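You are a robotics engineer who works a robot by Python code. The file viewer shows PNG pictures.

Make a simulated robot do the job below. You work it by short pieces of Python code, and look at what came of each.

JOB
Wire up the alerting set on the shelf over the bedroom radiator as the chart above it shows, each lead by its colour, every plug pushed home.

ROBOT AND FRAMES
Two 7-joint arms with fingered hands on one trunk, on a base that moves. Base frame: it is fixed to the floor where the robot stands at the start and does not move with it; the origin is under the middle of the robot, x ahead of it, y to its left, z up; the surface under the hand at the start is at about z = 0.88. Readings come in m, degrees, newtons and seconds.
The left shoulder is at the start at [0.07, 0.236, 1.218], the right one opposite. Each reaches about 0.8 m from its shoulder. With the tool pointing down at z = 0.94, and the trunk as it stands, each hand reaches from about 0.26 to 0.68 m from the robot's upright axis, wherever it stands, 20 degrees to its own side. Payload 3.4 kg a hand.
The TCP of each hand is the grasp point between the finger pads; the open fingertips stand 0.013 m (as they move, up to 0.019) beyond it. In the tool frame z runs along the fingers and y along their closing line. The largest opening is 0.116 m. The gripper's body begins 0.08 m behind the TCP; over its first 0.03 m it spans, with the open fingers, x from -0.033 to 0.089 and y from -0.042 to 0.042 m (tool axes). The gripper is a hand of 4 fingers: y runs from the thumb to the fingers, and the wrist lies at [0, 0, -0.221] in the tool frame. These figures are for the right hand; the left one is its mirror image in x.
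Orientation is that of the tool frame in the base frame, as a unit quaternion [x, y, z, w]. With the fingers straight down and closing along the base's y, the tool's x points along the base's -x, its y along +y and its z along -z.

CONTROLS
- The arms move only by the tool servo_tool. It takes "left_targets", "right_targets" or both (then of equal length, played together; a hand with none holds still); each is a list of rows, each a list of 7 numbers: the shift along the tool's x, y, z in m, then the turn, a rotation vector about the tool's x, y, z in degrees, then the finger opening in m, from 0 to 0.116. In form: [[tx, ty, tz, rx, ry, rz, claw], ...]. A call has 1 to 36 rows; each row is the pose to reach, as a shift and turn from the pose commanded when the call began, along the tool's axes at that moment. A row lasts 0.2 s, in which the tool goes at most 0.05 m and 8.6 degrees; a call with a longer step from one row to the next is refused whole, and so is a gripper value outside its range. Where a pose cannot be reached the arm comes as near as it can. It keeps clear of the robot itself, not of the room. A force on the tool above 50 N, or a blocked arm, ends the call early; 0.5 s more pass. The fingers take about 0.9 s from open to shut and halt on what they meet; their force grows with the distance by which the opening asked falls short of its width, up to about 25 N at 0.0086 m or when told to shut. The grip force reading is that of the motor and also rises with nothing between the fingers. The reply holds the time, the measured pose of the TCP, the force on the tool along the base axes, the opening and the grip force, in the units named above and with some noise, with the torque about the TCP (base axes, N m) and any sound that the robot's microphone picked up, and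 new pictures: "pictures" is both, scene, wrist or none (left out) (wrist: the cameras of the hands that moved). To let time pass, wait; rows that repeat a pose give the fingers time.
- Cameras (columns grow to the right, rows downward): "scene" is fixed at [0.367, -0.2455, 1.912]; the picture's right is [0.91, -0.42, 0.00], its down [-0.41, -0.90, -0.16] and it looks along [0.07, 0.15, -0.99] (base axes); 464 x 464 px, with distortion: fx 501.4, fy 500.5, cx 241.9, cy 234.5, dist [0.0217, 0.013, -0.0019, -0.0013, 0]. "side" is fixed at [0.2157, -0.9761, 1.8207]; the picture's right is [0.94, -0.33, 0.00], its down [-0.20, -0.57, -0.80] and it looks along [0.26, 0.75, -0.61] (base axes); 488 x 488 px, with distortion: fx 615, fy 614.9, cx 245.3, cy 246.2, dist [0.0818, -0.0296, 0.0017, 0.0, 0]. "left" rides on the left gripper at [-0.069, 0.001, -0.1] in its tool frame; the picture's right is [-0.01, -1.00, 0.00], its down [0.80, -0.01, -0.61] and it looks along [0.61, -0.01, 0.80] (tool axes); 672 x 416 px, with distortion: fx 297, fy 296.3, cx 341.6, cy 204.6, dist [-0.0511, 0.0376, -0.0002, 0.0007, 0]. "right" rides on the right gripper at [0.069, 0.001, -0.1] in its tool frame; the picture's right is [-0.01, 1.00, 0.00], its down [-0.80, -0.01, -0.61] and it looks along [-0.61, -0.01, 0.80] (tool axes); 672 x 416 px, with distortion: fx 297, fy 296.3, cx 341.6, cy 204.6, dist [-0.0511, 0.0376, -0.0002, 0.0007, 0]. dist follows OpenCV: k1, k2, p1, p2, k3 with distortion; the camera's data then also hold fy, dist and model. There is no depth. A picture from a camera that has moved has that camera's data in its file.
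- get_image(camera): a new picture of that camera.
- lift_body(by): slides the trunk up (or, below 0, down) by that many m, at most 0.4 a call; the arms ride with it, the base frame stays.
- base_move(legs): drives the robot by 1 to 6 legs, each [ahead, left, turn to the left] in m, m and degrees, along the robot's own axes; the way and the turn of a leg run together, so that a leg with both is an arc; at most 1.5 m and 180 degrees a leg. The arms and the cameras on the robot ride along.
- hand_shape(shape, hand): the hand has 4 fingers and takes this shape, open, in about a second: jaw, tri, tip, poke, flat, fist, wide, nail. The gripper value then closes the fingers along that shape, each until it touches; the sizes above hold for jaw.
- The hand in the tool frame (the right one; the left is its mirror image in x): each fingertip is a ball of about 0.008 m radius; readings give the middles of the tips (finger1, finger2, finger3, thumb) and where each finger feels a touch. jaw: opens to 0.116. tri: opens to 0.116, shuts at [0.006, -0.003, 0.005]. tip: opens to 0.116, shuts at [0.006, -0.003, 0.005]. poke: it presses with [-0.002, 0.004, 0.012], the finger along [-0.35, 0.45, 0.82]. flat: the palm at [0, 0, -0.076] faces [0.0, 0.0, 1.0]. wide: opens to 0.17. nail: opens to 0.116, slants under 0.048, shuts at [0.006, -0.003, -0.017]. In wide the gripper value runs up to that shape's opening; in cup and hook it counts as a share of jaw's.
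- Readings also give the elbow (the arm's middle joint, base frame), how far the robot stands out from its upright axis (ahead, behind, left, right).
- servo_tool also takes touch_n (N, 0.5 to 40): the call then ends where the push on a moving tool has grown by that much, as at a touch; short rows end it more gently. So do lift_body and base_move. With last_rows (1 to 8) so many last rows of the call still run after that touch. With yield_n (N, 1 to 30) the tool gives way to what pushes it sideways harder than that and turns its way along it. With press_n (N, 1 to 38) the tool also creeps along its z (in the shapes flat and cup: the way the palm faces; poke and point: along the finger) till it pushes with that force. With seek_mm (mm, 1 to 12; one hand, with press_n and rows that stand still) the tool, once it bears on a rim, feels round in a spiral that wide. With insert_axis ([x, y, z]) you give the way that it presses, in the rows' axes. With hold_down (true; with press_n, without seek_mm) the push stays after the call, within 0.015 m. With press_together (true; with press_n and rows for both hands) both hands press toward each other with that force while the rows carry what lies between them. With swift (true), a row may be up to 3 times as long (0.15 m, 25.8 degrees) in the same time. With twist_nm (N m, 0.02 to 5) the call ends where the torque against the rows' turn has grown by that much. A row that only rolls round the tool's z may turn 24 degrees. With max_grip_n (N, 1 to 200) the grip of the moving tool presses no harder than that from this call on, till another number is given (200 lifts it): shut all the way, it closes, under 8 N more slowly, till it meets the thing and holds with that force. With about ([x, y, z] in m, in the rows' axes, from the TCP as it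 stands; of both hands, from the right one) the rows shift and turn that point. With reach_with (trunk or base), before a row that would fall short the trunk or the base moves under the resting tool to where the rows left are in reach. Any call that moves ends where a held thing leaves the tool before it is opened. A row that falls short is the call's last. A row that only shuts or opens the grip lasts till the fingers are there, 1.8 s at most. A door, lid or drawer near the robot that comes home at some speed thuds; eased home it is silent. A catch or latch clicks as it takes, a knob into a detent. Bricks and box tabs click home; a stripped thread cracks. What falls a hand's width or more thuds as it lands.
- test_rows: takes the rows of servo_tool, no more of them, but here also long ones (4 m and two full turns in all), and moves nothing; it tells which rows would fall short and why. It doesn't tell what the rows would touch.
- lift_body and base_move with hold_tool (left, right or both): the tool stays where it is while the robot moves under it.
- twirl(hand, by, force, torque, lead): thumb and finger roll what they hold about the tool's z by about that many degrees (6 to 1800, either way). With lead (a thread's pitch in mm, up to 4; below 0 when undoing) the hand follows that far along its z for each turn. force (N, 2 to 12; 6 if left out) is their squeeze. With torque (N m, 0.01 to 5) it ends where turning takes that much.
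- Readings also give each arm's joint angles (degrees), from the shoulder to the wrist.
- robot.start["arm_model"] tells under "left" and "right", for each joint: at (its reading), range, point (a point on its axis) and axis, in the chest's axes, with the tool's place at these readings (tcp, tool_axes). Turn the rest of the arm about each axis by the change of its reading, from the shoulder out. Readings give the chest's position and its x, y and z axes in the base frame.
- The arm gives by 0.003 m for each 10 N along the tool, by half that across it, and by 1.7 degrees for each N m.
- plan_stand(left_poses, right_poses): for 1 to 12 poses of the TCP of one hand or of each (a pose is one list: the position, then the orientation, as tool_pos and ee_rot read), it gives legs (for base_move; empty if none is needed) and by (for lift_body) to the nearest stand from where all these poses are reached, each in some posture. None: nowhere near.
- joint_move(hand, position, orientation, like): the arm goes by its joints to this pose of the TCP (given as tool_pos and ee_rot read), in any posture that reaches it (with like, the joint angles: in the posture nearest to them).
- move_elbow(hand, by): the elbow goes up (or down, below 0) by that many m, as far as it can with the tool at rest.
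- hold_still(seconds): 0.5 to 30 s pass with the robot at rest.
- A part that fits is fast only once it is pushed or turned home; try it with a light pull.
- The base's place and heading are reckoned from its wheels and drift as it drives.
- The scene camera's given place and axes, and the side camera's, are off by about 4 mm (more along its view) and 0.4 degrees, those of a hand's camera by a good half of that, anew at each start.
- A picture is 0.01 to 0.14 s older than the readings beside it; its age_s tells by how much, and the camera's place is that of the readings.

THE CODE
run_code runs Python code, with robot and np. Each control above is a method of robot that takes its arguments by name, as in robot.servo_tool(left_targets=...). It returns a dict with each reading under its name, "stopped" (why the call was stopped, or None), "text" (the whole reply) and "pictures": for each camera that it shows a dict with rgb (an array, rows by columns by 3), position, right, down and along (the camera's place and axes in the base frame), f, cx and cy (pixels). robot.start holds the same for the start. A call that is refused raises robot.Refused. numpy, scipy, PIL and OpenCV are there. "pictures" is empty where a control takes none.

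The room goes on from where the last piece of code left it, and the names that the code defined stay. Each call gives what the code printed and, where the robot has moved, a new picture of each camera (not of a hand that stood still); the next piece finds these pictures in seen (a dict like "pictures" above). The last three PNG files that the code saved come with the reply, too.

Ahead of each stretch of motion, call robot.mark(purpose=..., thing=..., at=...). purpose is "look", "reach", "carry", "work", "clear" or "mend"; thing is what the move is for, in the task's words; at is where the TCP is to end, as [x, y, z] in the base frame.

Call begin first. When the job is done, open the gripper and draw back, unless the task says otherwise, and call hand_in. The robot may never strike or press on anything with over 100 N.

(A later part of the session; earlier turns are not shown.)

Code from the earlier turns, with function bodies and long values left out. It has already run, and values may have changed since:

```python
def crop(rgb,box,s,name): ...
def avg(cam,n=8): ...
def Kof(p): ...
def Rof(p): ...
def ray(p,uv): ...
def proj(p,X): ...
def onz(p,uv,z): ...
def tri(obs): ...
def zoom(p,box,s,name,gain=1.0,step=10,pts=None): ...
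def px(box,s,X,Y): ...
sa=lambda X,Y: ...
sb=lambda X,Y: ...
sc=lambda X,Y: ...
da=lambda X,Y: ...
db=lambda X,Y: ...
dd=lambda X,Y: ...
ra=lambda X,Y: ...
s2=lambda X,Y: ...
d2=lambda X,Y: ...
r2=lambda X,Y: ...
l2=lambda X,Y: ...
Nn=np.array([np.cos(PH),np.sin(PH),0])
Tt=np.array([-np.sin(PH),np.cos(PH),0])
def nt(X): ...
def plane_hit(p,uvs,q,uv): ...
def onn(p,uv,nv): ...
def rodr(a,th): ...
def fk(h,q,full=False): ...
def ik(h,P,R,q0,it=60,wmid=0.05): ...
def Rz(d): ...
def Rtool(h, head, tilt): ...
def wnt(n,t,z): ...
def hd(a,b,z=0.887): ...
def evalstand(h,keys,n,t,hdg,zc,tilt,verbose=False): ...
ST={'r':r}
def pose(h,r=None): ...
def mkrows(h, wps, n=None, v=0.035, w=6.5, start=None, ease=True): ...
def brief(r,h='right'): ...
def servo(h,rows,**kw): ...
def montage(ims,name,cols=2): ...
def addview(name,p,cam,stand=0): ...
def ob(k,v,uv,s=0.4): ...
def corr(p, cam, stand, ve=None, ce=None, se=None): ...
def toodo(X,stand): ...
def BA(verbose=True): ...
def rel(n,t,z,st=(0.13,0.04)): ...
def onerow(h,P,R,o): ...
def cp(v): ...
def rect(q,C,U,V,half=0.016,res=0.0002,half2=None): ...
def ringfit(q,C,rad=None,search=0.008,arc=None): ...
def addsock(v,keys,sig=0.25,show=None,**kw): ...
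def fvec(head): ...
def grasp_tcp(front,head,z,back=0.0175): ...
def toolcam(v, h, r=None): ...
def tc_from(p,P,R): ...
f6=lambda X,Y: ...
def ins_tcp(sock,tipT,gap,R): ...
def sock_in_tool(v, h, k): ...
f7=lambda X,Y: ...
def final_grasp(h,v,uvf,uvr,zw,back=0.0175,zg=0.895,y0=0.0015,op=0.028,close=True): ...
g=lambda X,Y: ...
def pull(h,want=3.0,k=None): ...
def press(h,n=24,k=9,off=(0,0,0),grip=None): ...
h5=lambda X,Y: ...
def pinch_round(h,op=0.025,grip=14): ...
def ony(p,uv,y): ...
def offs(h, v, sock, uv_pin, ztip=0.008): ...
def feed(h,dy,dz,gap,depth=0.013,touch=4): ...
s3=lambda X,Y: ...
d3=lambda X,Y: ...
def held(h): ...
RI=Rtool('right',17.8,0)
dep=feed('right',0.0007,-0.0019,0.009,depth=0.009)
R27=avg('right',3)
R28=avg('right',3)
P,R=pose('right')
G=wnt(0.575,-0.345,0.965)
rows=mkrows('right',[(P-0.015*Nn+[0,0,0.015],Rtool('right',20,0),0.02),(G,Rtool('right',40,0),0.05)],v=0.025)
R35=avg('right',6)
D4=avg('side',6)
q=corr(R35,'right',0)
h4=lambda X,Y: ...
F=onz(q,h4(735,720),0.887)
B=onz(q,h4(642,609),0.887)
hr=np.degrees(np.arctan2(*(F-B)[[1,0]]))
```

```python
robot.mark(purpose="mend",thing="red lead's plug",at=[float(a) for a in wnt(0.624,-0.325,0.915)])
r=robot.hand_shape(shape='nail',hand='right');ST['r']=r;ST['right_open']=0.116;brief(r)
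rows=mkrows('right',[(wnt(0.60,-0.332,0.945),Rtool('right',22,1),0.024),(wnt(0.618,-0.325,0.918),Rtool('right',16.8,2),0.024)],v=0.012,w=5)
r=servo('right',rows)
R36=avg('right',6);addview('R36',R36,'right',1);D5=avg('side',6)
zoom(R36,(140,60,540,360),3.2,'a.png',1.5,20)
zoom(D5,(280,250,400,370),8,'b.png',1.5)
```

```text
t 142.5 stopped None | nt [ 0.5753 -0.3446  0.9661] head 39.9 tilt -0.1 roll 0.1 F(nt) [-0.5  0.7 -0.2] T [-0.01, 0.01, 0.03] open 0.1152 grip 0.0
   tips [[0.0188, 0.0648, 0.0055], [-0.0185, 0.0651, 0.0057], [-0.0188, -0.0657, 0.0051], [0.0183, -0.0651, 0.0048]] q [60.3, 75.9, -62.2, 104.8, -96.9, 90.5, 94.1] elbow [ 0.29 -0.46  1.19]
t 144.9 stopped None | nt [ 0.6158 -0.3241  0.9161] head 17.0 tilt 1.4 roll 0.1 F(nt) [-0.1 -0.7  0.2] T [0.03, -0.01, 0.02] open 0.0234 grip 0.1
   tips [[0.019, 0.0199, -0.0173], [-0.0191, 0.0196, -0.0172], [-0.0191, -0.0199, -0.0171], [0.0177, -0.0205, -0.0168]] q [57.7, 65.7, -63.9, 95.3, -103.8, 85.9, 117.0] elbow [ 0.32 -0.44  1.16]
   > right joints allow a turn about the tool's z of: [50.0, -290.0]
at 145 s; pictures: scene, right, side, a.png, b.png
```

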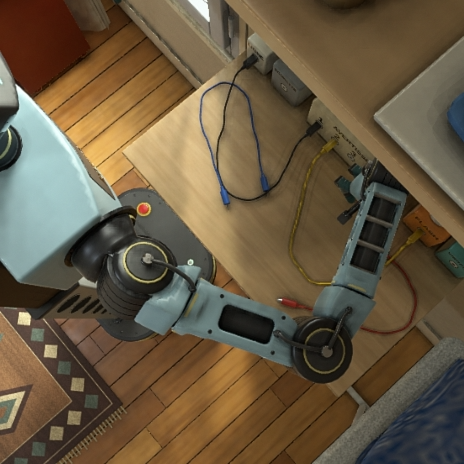

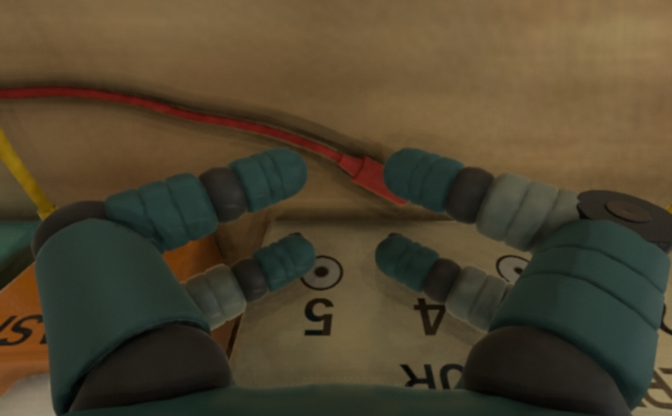

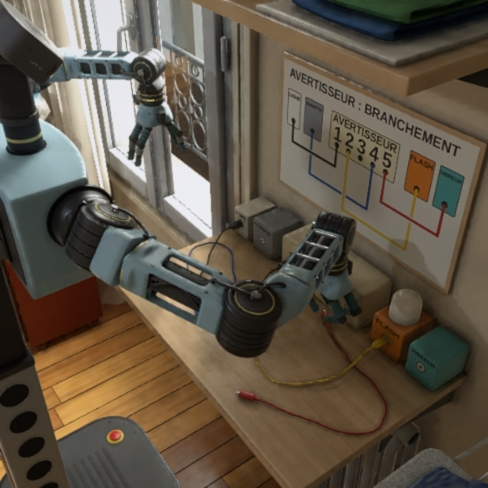

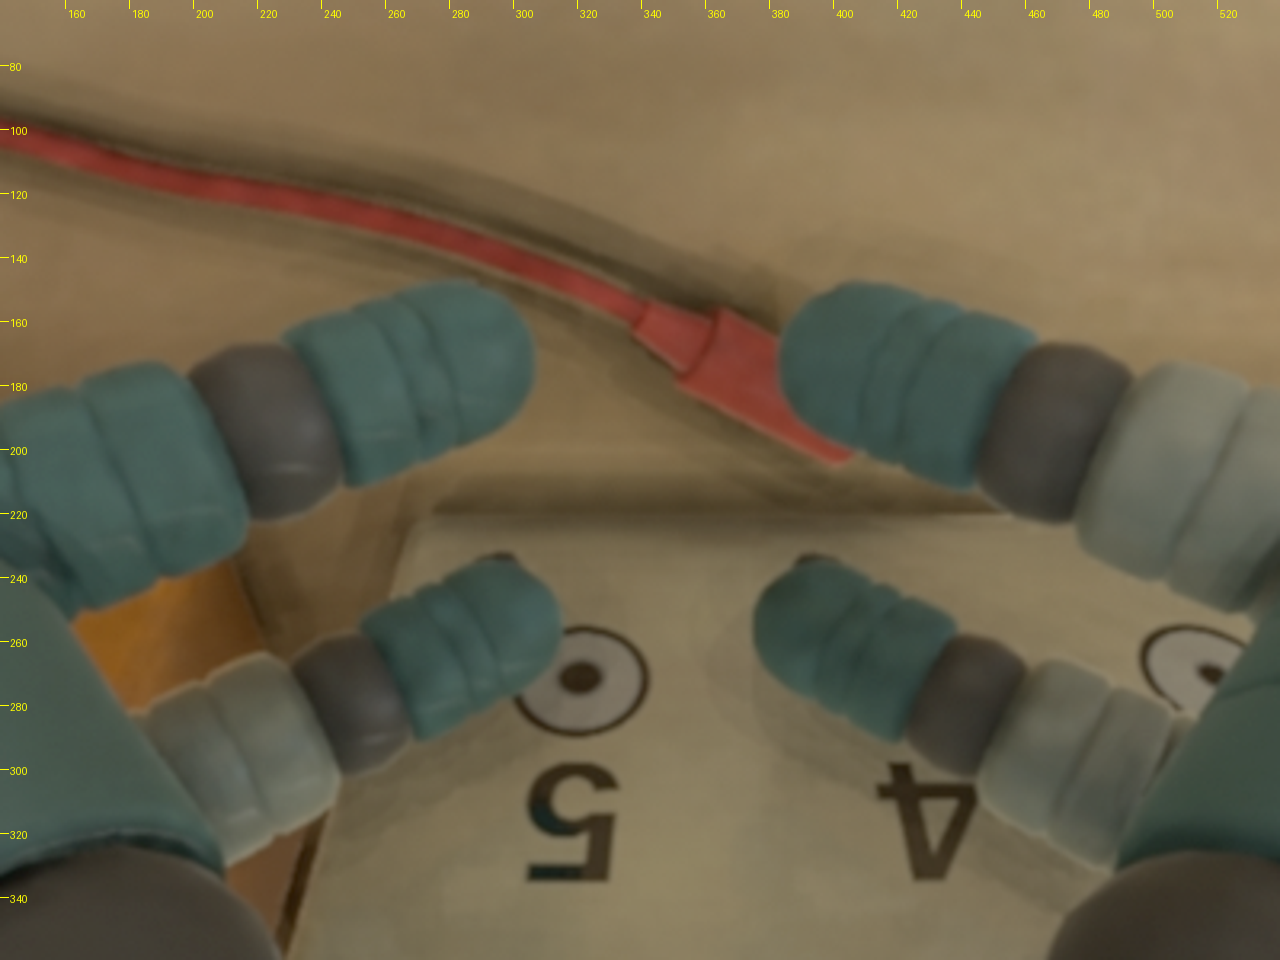

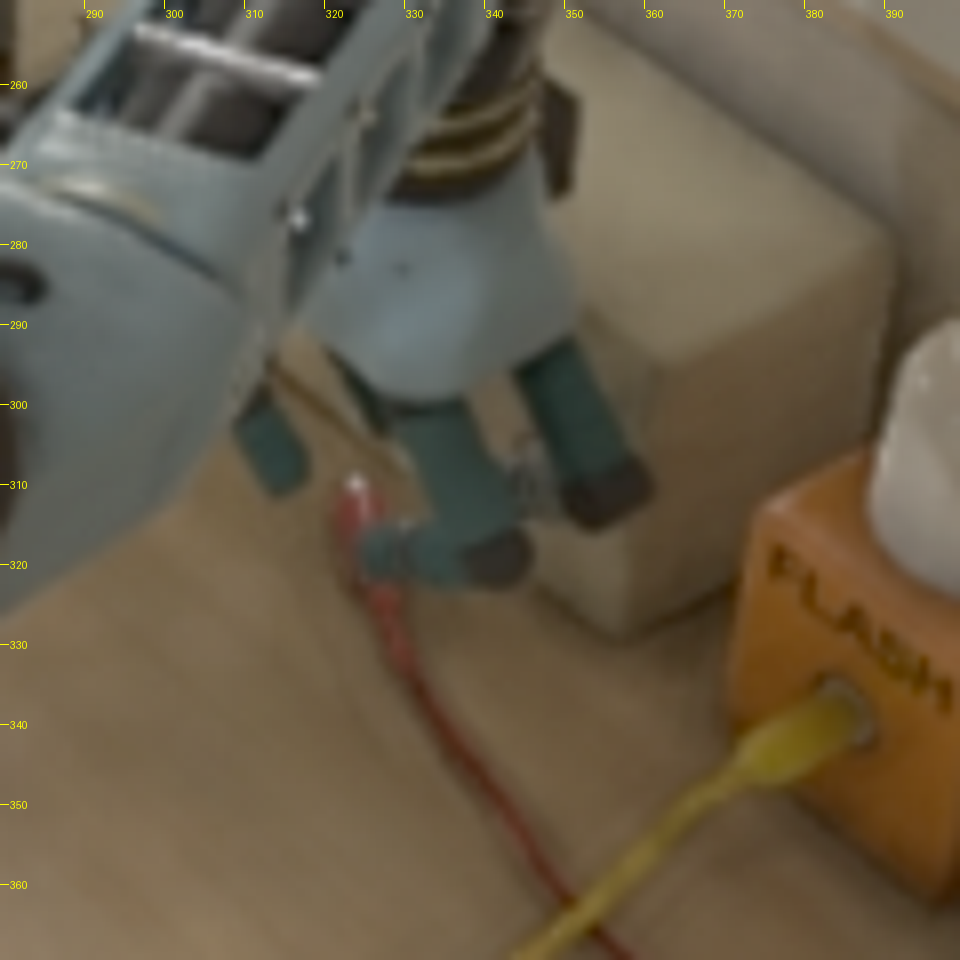

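```python
qt=toolcam('R36','right')
def onx(p,uv,x):
    d=ray(p,uv);return p['position']+d*(x-p['position'][0])/d[0]
print('DIP',onx(qt,(441,279),-0.019),'PIP cap',onx(qt,(627,208),0.031),'nail',onx(qt,(394,234),-0.016),'ball',onx(qt,(394,255),-0.019))
P,R=pose('right');RK=Rtool('right',16.8,2);G=wnt(0.6115,-0.340,0.8705)
robot.mark(purpose="mend",thing="red lead's plug, drawn clear of the hub",at=[float(a) for a in G])
rows=mkrows('right',[(G+[0,0,0.024],RK,0.004),(G+[0,0,0.006],RK,0.004)],v=0.012)
r=servo('right',rows)
R37=avg('right',2)
zoom(R37,(190,100,490,320),4,'a.png',1.5,20)
```

```text
DIP [-0.019   0.0355 -0.0293] PIP cap [ 0.031   0.0558 -0.0519] nail [-0.016   0.0211 -0.0088] ball [-0.019   0.0202 -0.0175]
t 146.6 stopped None | nt [ 0.6121 -0.341   0.8768] head 17.0 tilt 2.1 roll 0.3 F(nt) [ 0.9 -1.1 -0.1] T [-0.03, 0.05, -0.01] open 0.0039 grip 0.1
   tips [[0.0189, 0.0091, -0.0176], [-0.0184, 0.0085, -0.0177], [-0.0186, -0.0092, -0.0174], [0.0183, -0.0093, -0.0178]] q [53.5, 66.4, -65.2, 92.7, -105.2, 79.4, 114.4] elbow [ 0.32 -0.44  1.15]
   > right joints allow a turn about the tool's z of: [60.0, -280.0]
at 147 s; pictures: scene, right, side, a.png
```

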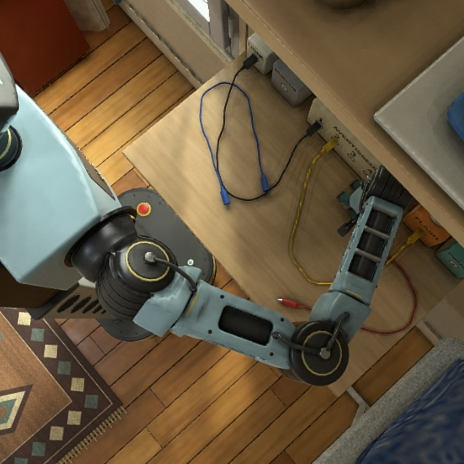

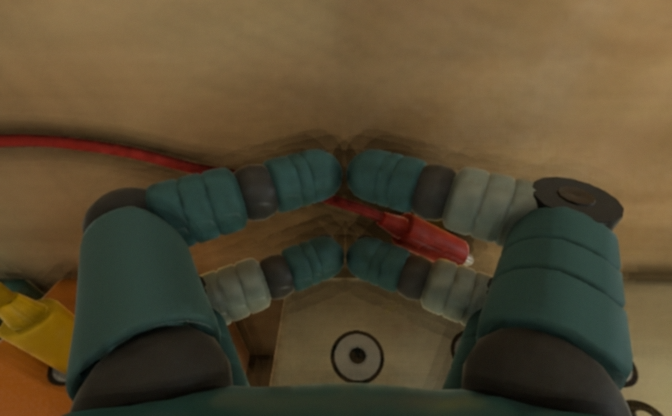

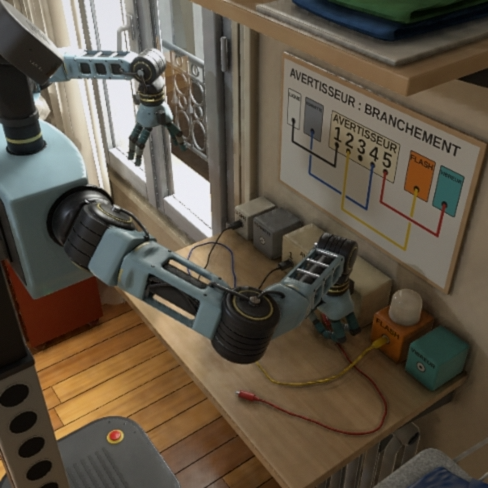

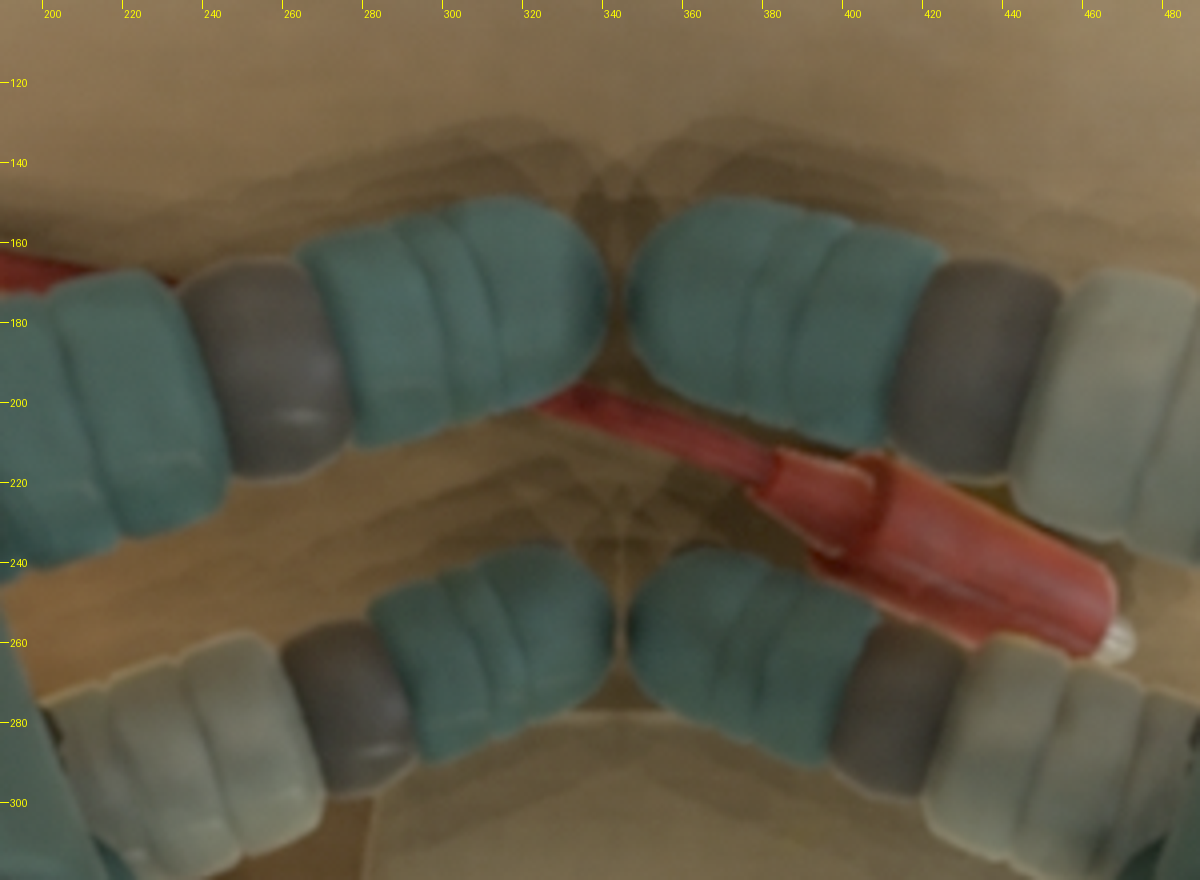

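```python
P,R=pose('right');dn=R.T@np.array([0,0,-1.]);lat=R.T@(0.002*Tt+0.001*Nn)
rows=[[*map(float,lat+dn*z),0,0,0,0.004] for z in [0.002,0.004,0.0055,0.007,0.0085,0.0077]]
r=servo('right',rows,touch_n=3,last_rows=1)
P,R=pose('right')
if P[2]<0.8745:
    rows=[[*map(float,R.T@((-0.055*Nn+0.008*Tt)*u+np.array([0,0,0.0004]))),0,0,0,0.004] for u in [0.06,0.18,0.34,0.5,0.66,0.82,0.94,1]]
    r=servo('right',rows)
R38=avg('right',4);addview('R38',R38,'right',1)
zoom(R38,(190,100,490,360),4,'a.png',1.5,20)
```

```text
t 148.5 stopped None | nt [ 0.614  -0.3395  0.8729] head 16.9 tilt 2.2 roll 0.2 F(nt) [ 0.7 -0.9  2. ] T [0.02, 0.01, 0.03] open 0.0039 grip 0.0
   tips [[0.0186, 0.0103, -0.0179], [-0.0187, 0.0097, -0.0168], [-0.0195, -0.0096, -0.017], [0.0173, -0.01, -0.0165]] q [53.2, 65.8, -65.3, 92.2, -105.6, 79.0, 114.4] elbow [ 0.32 -0.44  1.15]
   > right_touch: [-, [-0.0129, 0.0225, -0.0169], -, -]
   > right joints allow a turn about the tool's z of: [60.0, -280.0]
   > a touch in row 5; it went on from row 6
t 150.9 stopped None | nt [ 0.5574 -0.3309  0.8715] head 17.0 tilt 2.3 roll 0.1 F(nt) [1.  0.6 0.3] T [0.01, 0.01, -0.03] open 0.0039 grip 0.0
   tips [[0.0186, 0.0103, -0.0179], [-0.0187, 0.0097, -0.0168], [-0.0195, -0.0096, -0.017], [0.0173, -0.01, -0.0165]] q [48.3, 75.9, -65.7, 107.3, -105.3, 75.3, 121.0] elbow [ 0.28 -0.46  1.17]
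   > right joints allow a turn about the tool's z of: [50.0, -290.0]
at 151 s; pictures: scene, right, side, a.png
```

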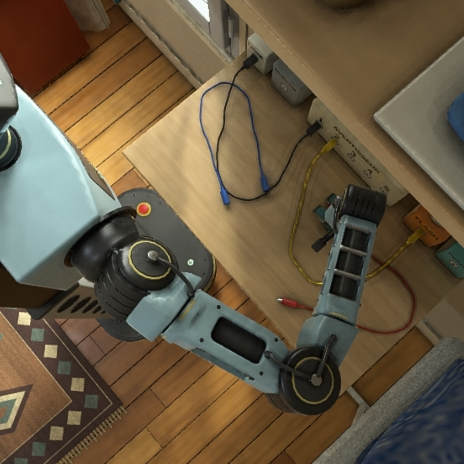

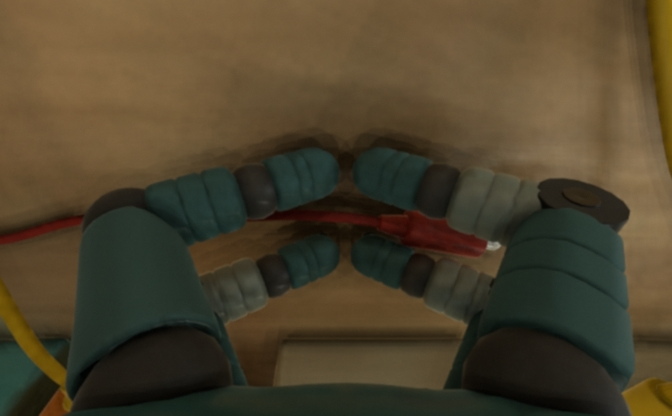

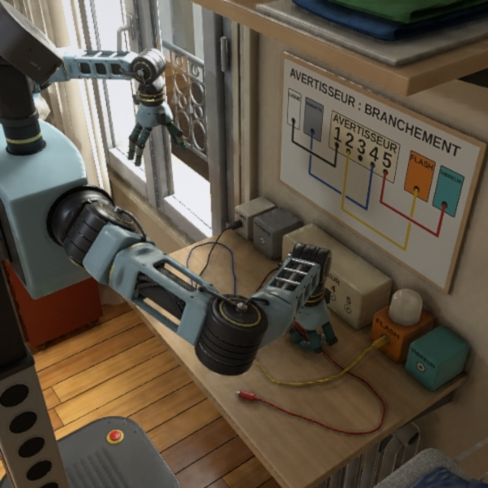

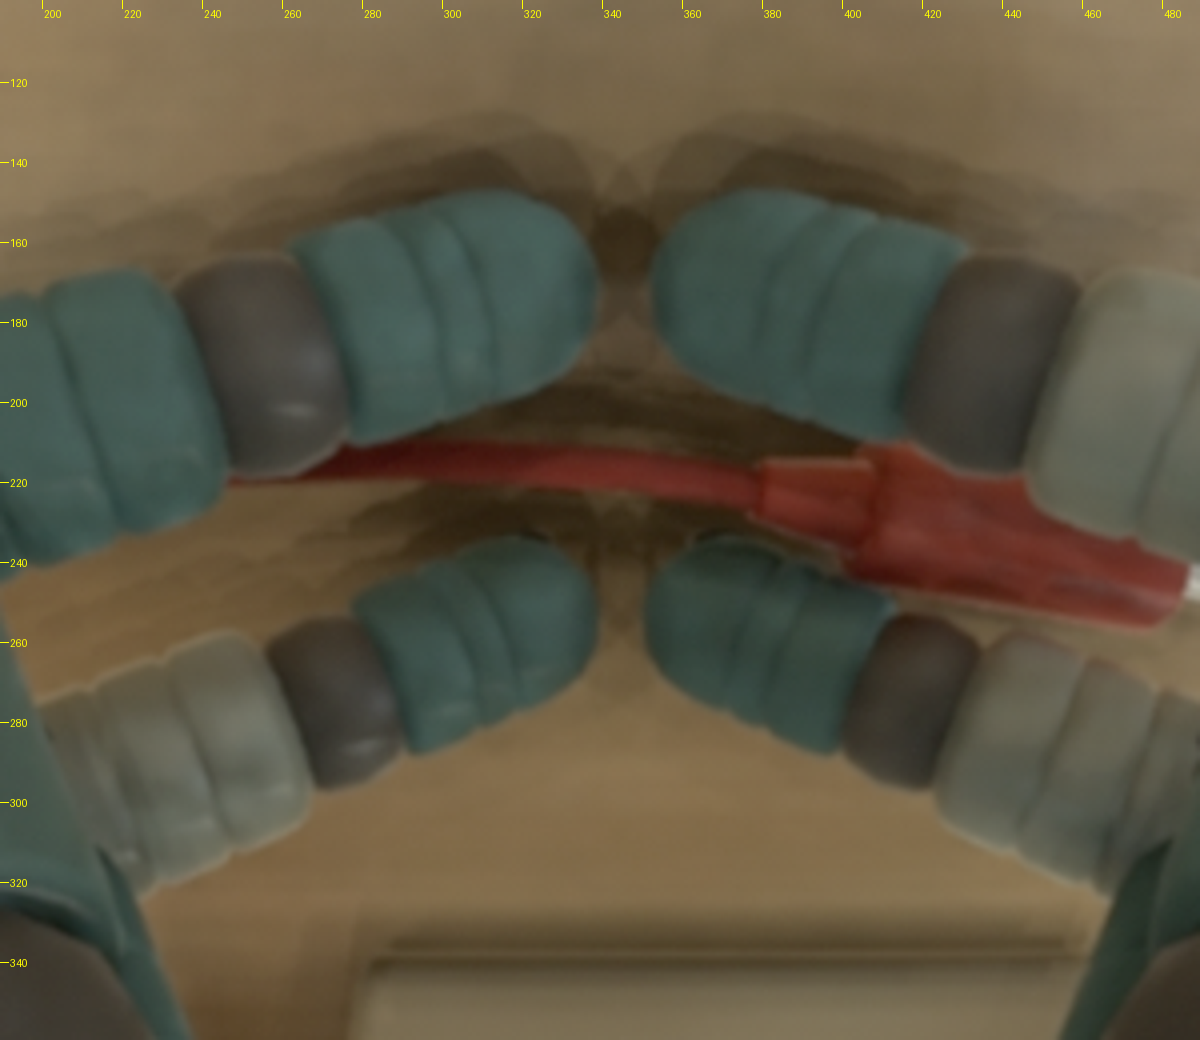

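```python
q=corr(R38,'right',0);h4=lambda X,Y:px((190,100),4,X,Y)
F=onz(q,h4(1158,568),0.887);B=onz(q,h4(858,512),0.887);hr=np.degrees(np.arctan2(*(F-B)[[1,0]]));print(nt(F),nt(B),hr-16.8,np.linalg.norm(F-B))
G=B+fvec(hr)*0.030-fvec(hr)*0.0375;G[2]=0.872;P,R=pose('right')
robot.mark(purpose="mend",thing="red lead's plug",at=[float(a) for a in G])
rows=mkrows('right',[(P+0.002*Nn+[0,0,0.02],Rtool('right',18,1),0.004),((P+G)/2+[0,0,0.03],Rtool('right',55,0),0.018),(G+[0,0,0.022],Rtool('right',hr,0),0.024)],v=0.025,w=7)
r=servo('right',rows)
R39=avg('right',6);addview('R39',R39,'right',1)
zoom(R39,(260,110,440,300),5.5,'a.png',1.5,10)
```

```text
[ 0.5758 -0.2765  0.887 ] [ 0.5677 -0.3077  0.887 ] 75.42976731213065 0.032236266607126376
t 154.6 stopped None | nt [ 0.5668 -0.3141  0.8958] head 92.1 tilt -0.2 roll -0.1 F(nt) [ 0.4  0.7 -0.2] T [0.04, -0.01, -0.04] open 0.0226 grip 0.0
   tips [[0.0193, 0.0202, -0.0174], [-0.0185, 0.0202, -0.0167], [-0.0184, -0.0204, -0.0172], [0.0181, -0.0199, -0.017]] q [52.3, 72.1, -64.7, 106.1, -103.9, 82.5, 47.4] elbow [ 0.3  -0.45  1.16]
   > right joints allow a turn about the tool's z of: [120.0, -220.0]
at 155 s; pictures: scene, right, side, a.png
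```

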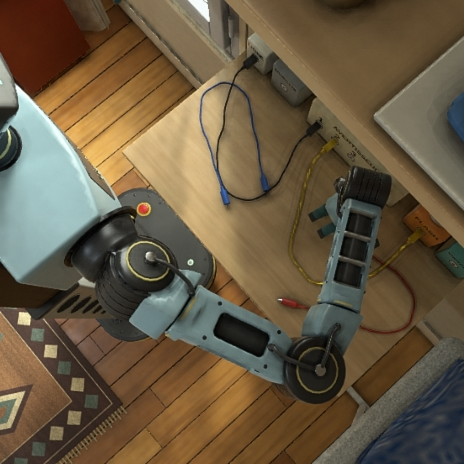

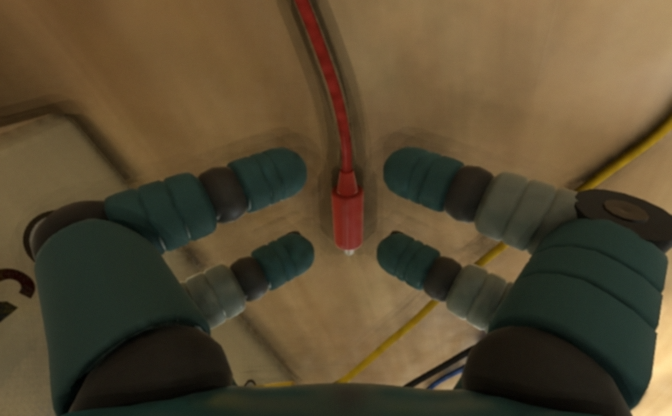

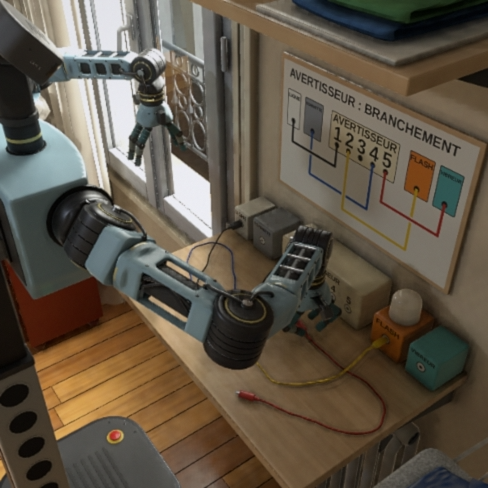

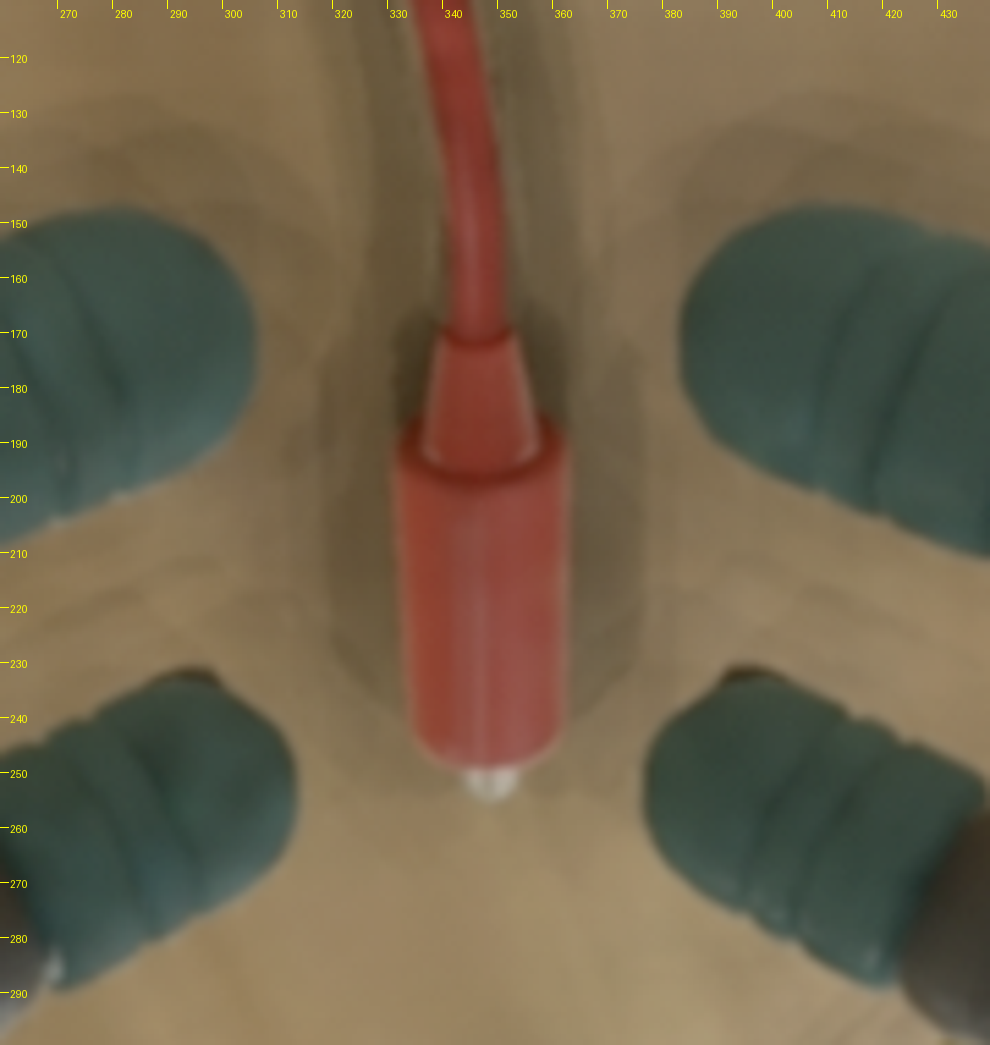

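```python
rows=final_grasp('right','R39',(348.3,248.7),(347.2,199.0),0.8937,zg=0.8728,op=0.024,close=False,back=0.019)[:-1]
r=servo('right',rows)
r=servo('right',[[0,0,0,0,0,0,0.024]]*3+[[0,0,0,0,0,0,0.0]]*5,press_n=4,max_grip_n=8)
R40=avg('right',4);addview('R40',R40,'right',1)
zoom(R40,(260,140,440,330),5.5,'a.png',1.5,10)
```

```text
front [-0.0357  0.003   0.0021] rear [-0.0064  0.0022  0.0021] len 0.029308257582276044 yaw -1.4887743621664846 shift [0.0023 0.0005] 0.02300000000000002
t 155.9 stopped None | nt [ 0.5652 -0.3169  0.8717] head 93.5 tilt -0.2 roll -0.1 F(nt) [-1.6 -1.1  0.7] T [0.01, 0.02, -0.01] open 0.0226 grip 0.1
   tips [[0.0193, 0.0202, -0.0174], [-0.0185, 0.0202, -0.0167], [-0.0184, -0.0204, -0.0172], [0.0181, -0.0199, -0.017]] q [50.2, 71.2, -66.0, 104.4, -105.5, 79.6, 45.4] elbow [ 0.3  -0.45  1.16]
   > right joints allow a turn about the tool's z of: [120.0, -210.0]
t 158.0 stopped None | nt [ 0.5675 -0.3171  0.8713] head 93.5 tilt -0.3 roll -0.2 F(nt) [ 0.6 -0.3  4.3] T [0.01, 0.05, 0.0] open 0.0023 grip 8.1
   tips [[0.0186, 0.0078, -0.0171], [-0.019, 0.0132, -0.0181], [-0.0187, -0.0127, -0.0181], [0.0181, -0.0062, -0.0172]] q [50.1, 71.0, -66.0, 104.2, -105.8, 79.5, 45.4] elbow [ 0.3  -0.45  1.16]
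   > left_mean force: [0.02, -0.04, 0.21]
   > right_mean force: [0.6, -0.19, 3.65]
   > right_touch: [[0.0155, 0.0036, -0.0108], [-0.0179, 0.0069, -0.017], [-0.0184, -0.0062, -0.0162], [0.0134, -0.0043, -0.0087]]
   > right joints allow a turn about the tool's z of: [130.0, -210.0]
at 158 s; pictures: scene, right, side, a.png
```

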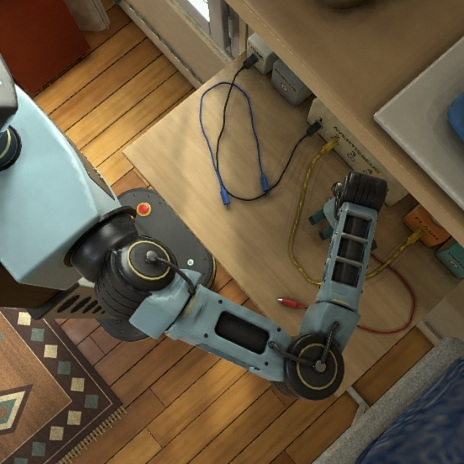

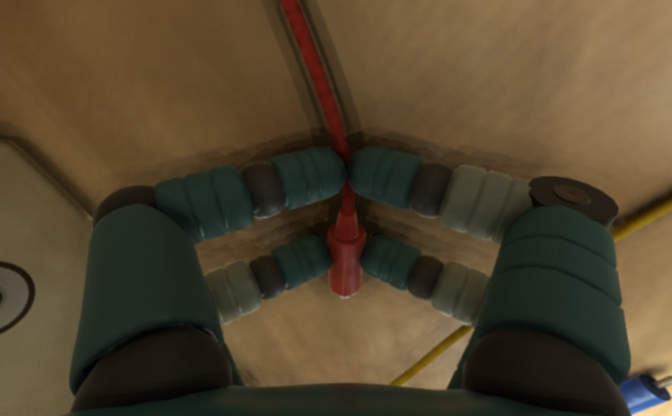

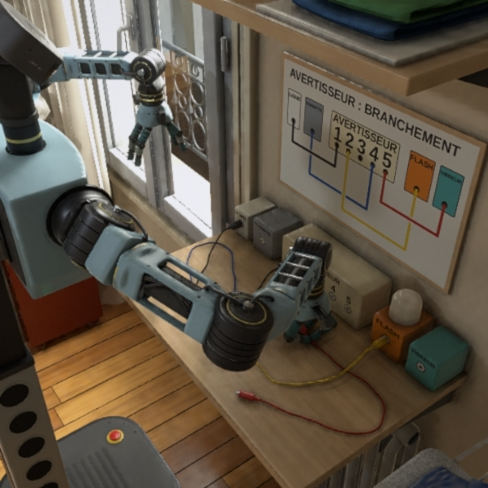

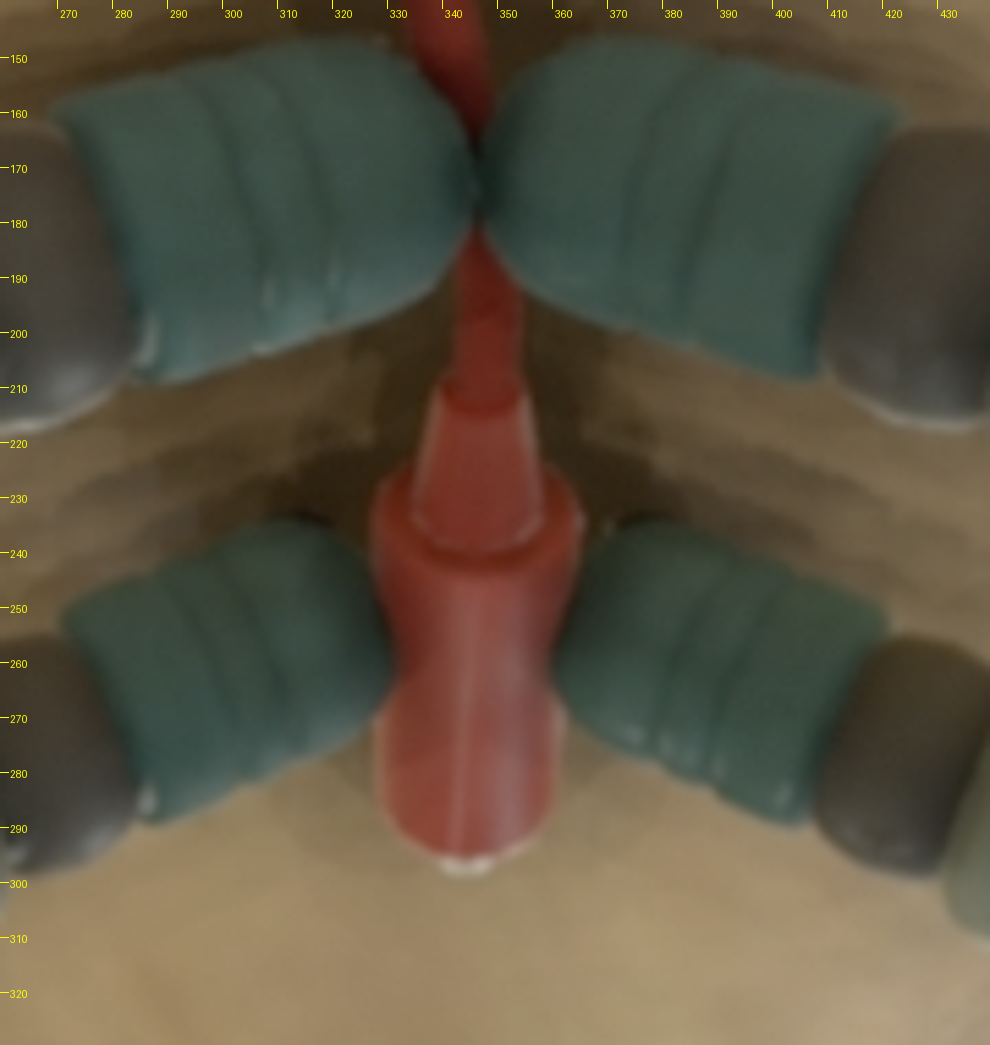

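```python
qt=toolcam('R40','right');Ft=onz(qt,(344.3,295.5),-0.0222);Bt=onz(qt,(346.4,244),-0.0222);print(Ft,Bt,np.degrees(np.arctan2(Bt[1]-Ft[1],Bt[0]-Ft[0])))
RI=Rtool('right',18.3,0);T=ins_tcp('5',[Ft[0]-0.009,Ft[1]+0.001,-0.015],0.009,RI)
robot.mark(purpose="carry",thing="red lead's plug to socket 5",at=[float(a) for a in T])
r=servo('right',[[0,0,-z,0,0,0,0.0] for z in [0.004,0.011,0.019]])
R41=avg('right',2)
if held('right'):
    rows=mkrows('right',[(wnt(0.565,-0.325,0.908),Rtool('right',75,0),0.0),(wnt(0.582,-0.338,0.909),Rtool('right',32,0),0.0),(T,RI,0.0)],v=0.02,w=6.5)
    r=servo('right',rows)
R42=avg('right',6);addview('R42',R42,'right',1)
montage([zoom(R41,(290,200,400,350),6,None,1.5),zoom(R42,(290,200,400,350),6,None,1.5)],'a.png')
```

```text
[-0.0385  0.001  -0.0222] [-0.0083  0.0016 -0.0222] 1.2861045971366099
t 159.0 stopped None | nt [ 0.566  -0.3166  0.8894] head 93.5 tilt -0.2 roll -0.1 F(nt) [-0.  -0.5  0.3] T [0.02, 0.04, -0.02] open 0.0023 grip 8.4
   tips [[0.0186, 0.0078, -0.0171], [-0.019, 0.0132, -0.0181], [-0.0187, -0.0127, -0.0181], [0.0181, -0.0062, -0.0172]] q [51.3, 72.2, -64.8, 105.8, -104.4, 81.6, 45.6] elbow [ 0.29 -0.45  1.16]
   > right_touch: [-, [-0.018, 0.0073, -0.018], [-0.0195, -0.0062, -0.0175], -]
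   > right joints allow a turn about the tool's z of: [120.0, -210.0]
t 162.6 stopped None | nt [ 0.6059 -0.3396  0.9067] head 18.2 tilt -0.1 roll -0.1 F(nt) [ 0.   0.5 -0.6] T [-0.03, 0.02, 0.01] open 0.0023 grip 7.6
   tips [[0.0186, 0.0078, -0.0171], [-0.019, 0.0132, -0.0181], [-0.0187, -0.0127, -0.0181], [0.0181, -0.0062, -0.0172]] q [52.6, 66.5, -59.5, 94.6, -104.3, 86.8, 113.2] elbow [ 0.32 -0.44  1.15]
   > right_touch: [-, [-0.0182, 0.0071, -0.0168], [-0.0184, -0.0055, -0.0171], -]
   > right joints allow a turn about the tool's z of: [60.0, -280.0]
at 163 s; pictures: scene, right, side, a.png
```

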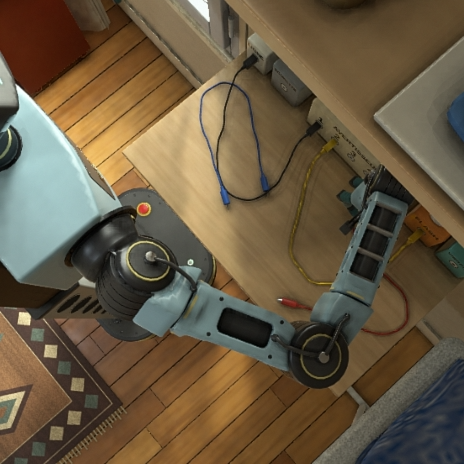

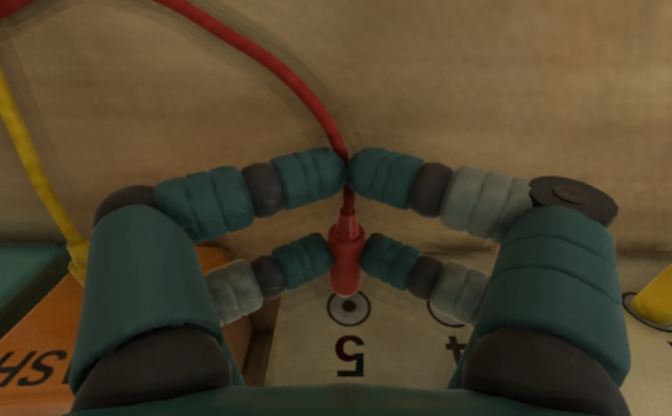

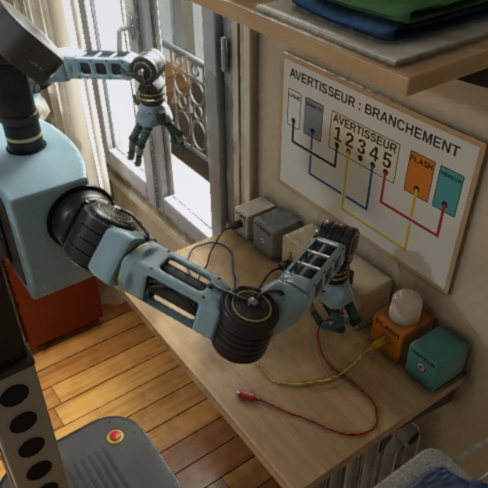

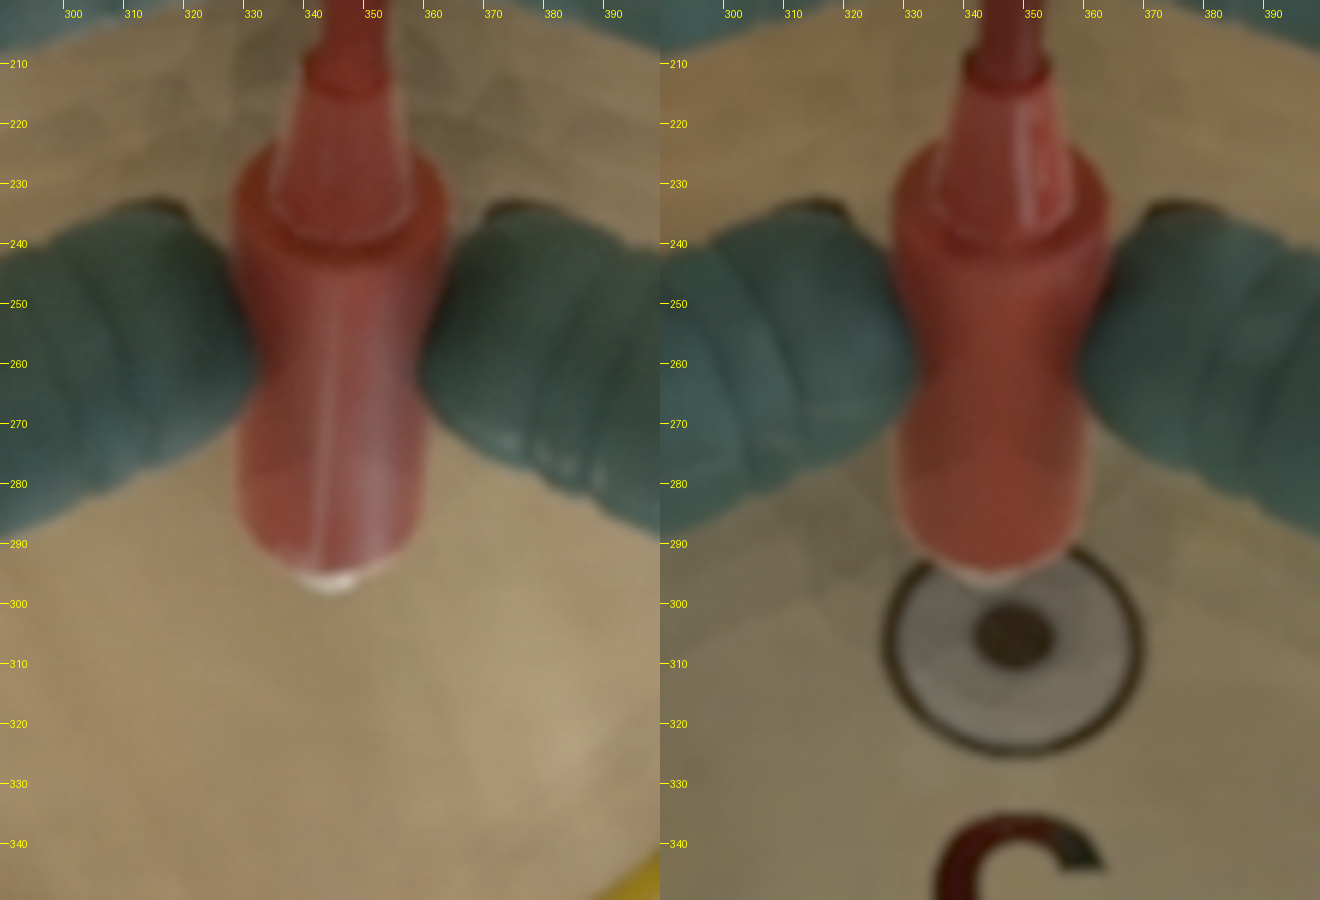

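```python
gap,l=offs('right','R42','5',(344.2,292.9),-0.0151)
P,R=pose('right');a=R.T@Nn
robot.mark(purpose="work",thing="red lead's plug into socket 5",at=[float(a) for a in ins_tcp('5',[-0.0385,0.001,-0.015],0,RI)])
rows=[[*map(float,a*(gap-0.002)*u+np.array([0,l[1],l[2]])*w),0,0,0,0.0] for u,w in [(0.4,0.7),(0.8,1),(1,1)]]
r=servo('right',rows)
R43=avg('right',6);addview('R43',R43,'right',1)
gap,l=offs('right','R43','5',(344.2,292.9),-0.0151)
zoom(R43,(305,240,385,330),10,'a.png',1.5)
```

```text
R42 5 [348.54 305.95] [-0.77  1.54  9.67] -0.322
socket [-0.0557  0.003  -0.0157] pin [-0.0465  0.001  -0.0151] gap 0.0092 off [-0.0001  0.0023 -0.0006]
t 163.6 stopped None | nt [ 0.6123 -0.3373  0.9068] head 18.3 tilt -0.1 roll 0.0 F(nt) [-0.7  0.1  0. ] T [-0.01, 0.01, -0.02] open 0.0023 grip 7.9
   tips [[0.0186, 0.0078, -0.0171], [-0.019, 0.0132, -0.0181], [-0.0187, -0.0127, -0.0181], [0.0181, -0.0062, -0.0172]] q [53.4, 64.9, -59.5, 93.0, -104.9, 87.4, 112.9] elbow [ 0.32 -0.44  1.15]
   > right_touch: [-, [-0.0184, 0.0067, -0.017], [-0.0186, -0.0062, -0.0173], -]
   > right joints allow a turn about the tool's z of: [60.0, -280.0]
R43 5 [343.19 296.6 ] [-0.92  3.5   9.7 ] -0.32
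socket [-0.0494  0.0005 -0.015 ] pin [-0.0465  0.001  -0.0151] gap 0.0029 off [ 0.     -0.0004  0.0001]
at 164 s; pictures: scene, right, side, a.png
```

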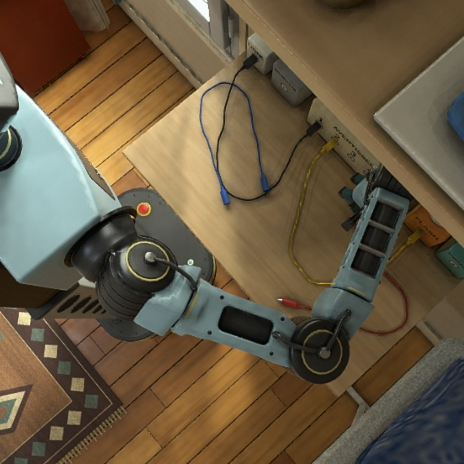

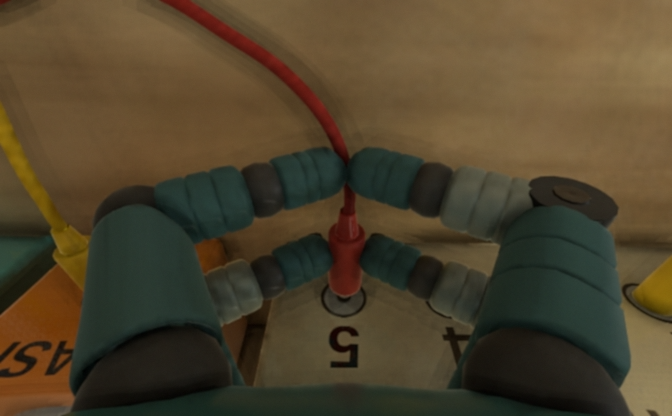

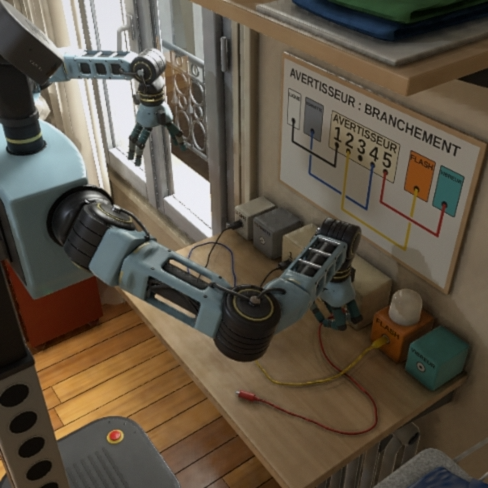

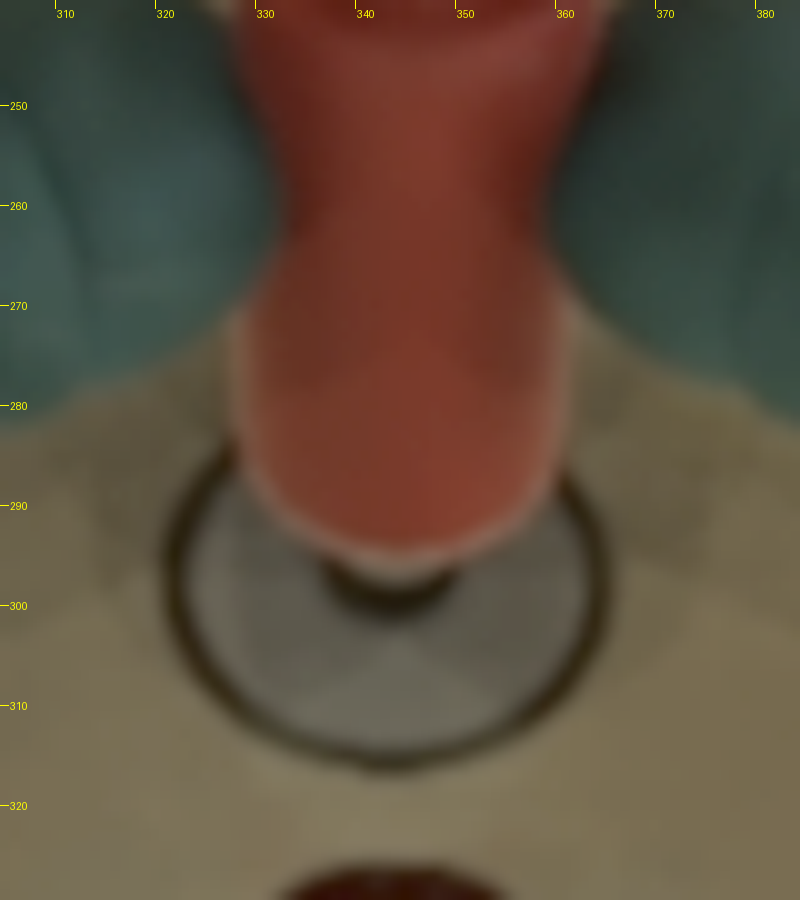

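```python
P,R=pose('right');a=R.T@Nn;off=np.array([0,-0.0004,0.0002]);n0=nt(P)[0]
rows=[[*map(float,a*x+off),0,0,0,0.0] for x in np.arange(0.001,0.0125,0.0015)]
r=servo('right',rows,touch_n=3);print('advanced',nt(r['right_tool_pos'])[0]-n0)
R44=avg('right',4)
montage([zoom(R43,(305,220,385,330),8,None,1.5),zoom(R44,(305,220,385,330),8,None,1.5)],'a.png')
```

```text
t 165.4 stopped stopped in row 7 (right hand): the force on the tool changed by as much as was asked; the commanded pose now lies on the row's line, as far along as the tool got | nt [ 0.6182 -0.3366  0.9077] head 18.3 tilt 0.0 roll 0.0 F(nt) [-0.3  0.1 -0.6] T [0.02, 0.03, -0.01] open 0.0026 grip 8.0
   tips [[0.0186, 0.0078, -0.0171], [-0.019, 0.0132, -0.0181], [-0.0187, -0.0127, -0.0181], [0.0181, -0.0062, -0.0172]] q [53.9, 63.8, -59.5, 91.4, -105.2, 87.6, 112.3] elbow [ 0.32 -0.43  1.15]
   > right_touch: [-, [-0.0179, 0.0076, -0.0165], [-0.0184, -0.0057, -0.0179], -]
   > right joints allow a turn about the tool's z of: [60.0, -280.0]
   > stopped in row 7 (right hand): the force on the tool changed by as much as was asked; the commanded pose now lies on the row's line, as far along as the tool got
advanced 0.005834298419645556
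at 165 s; pictures: scene, right, side, a.png
```

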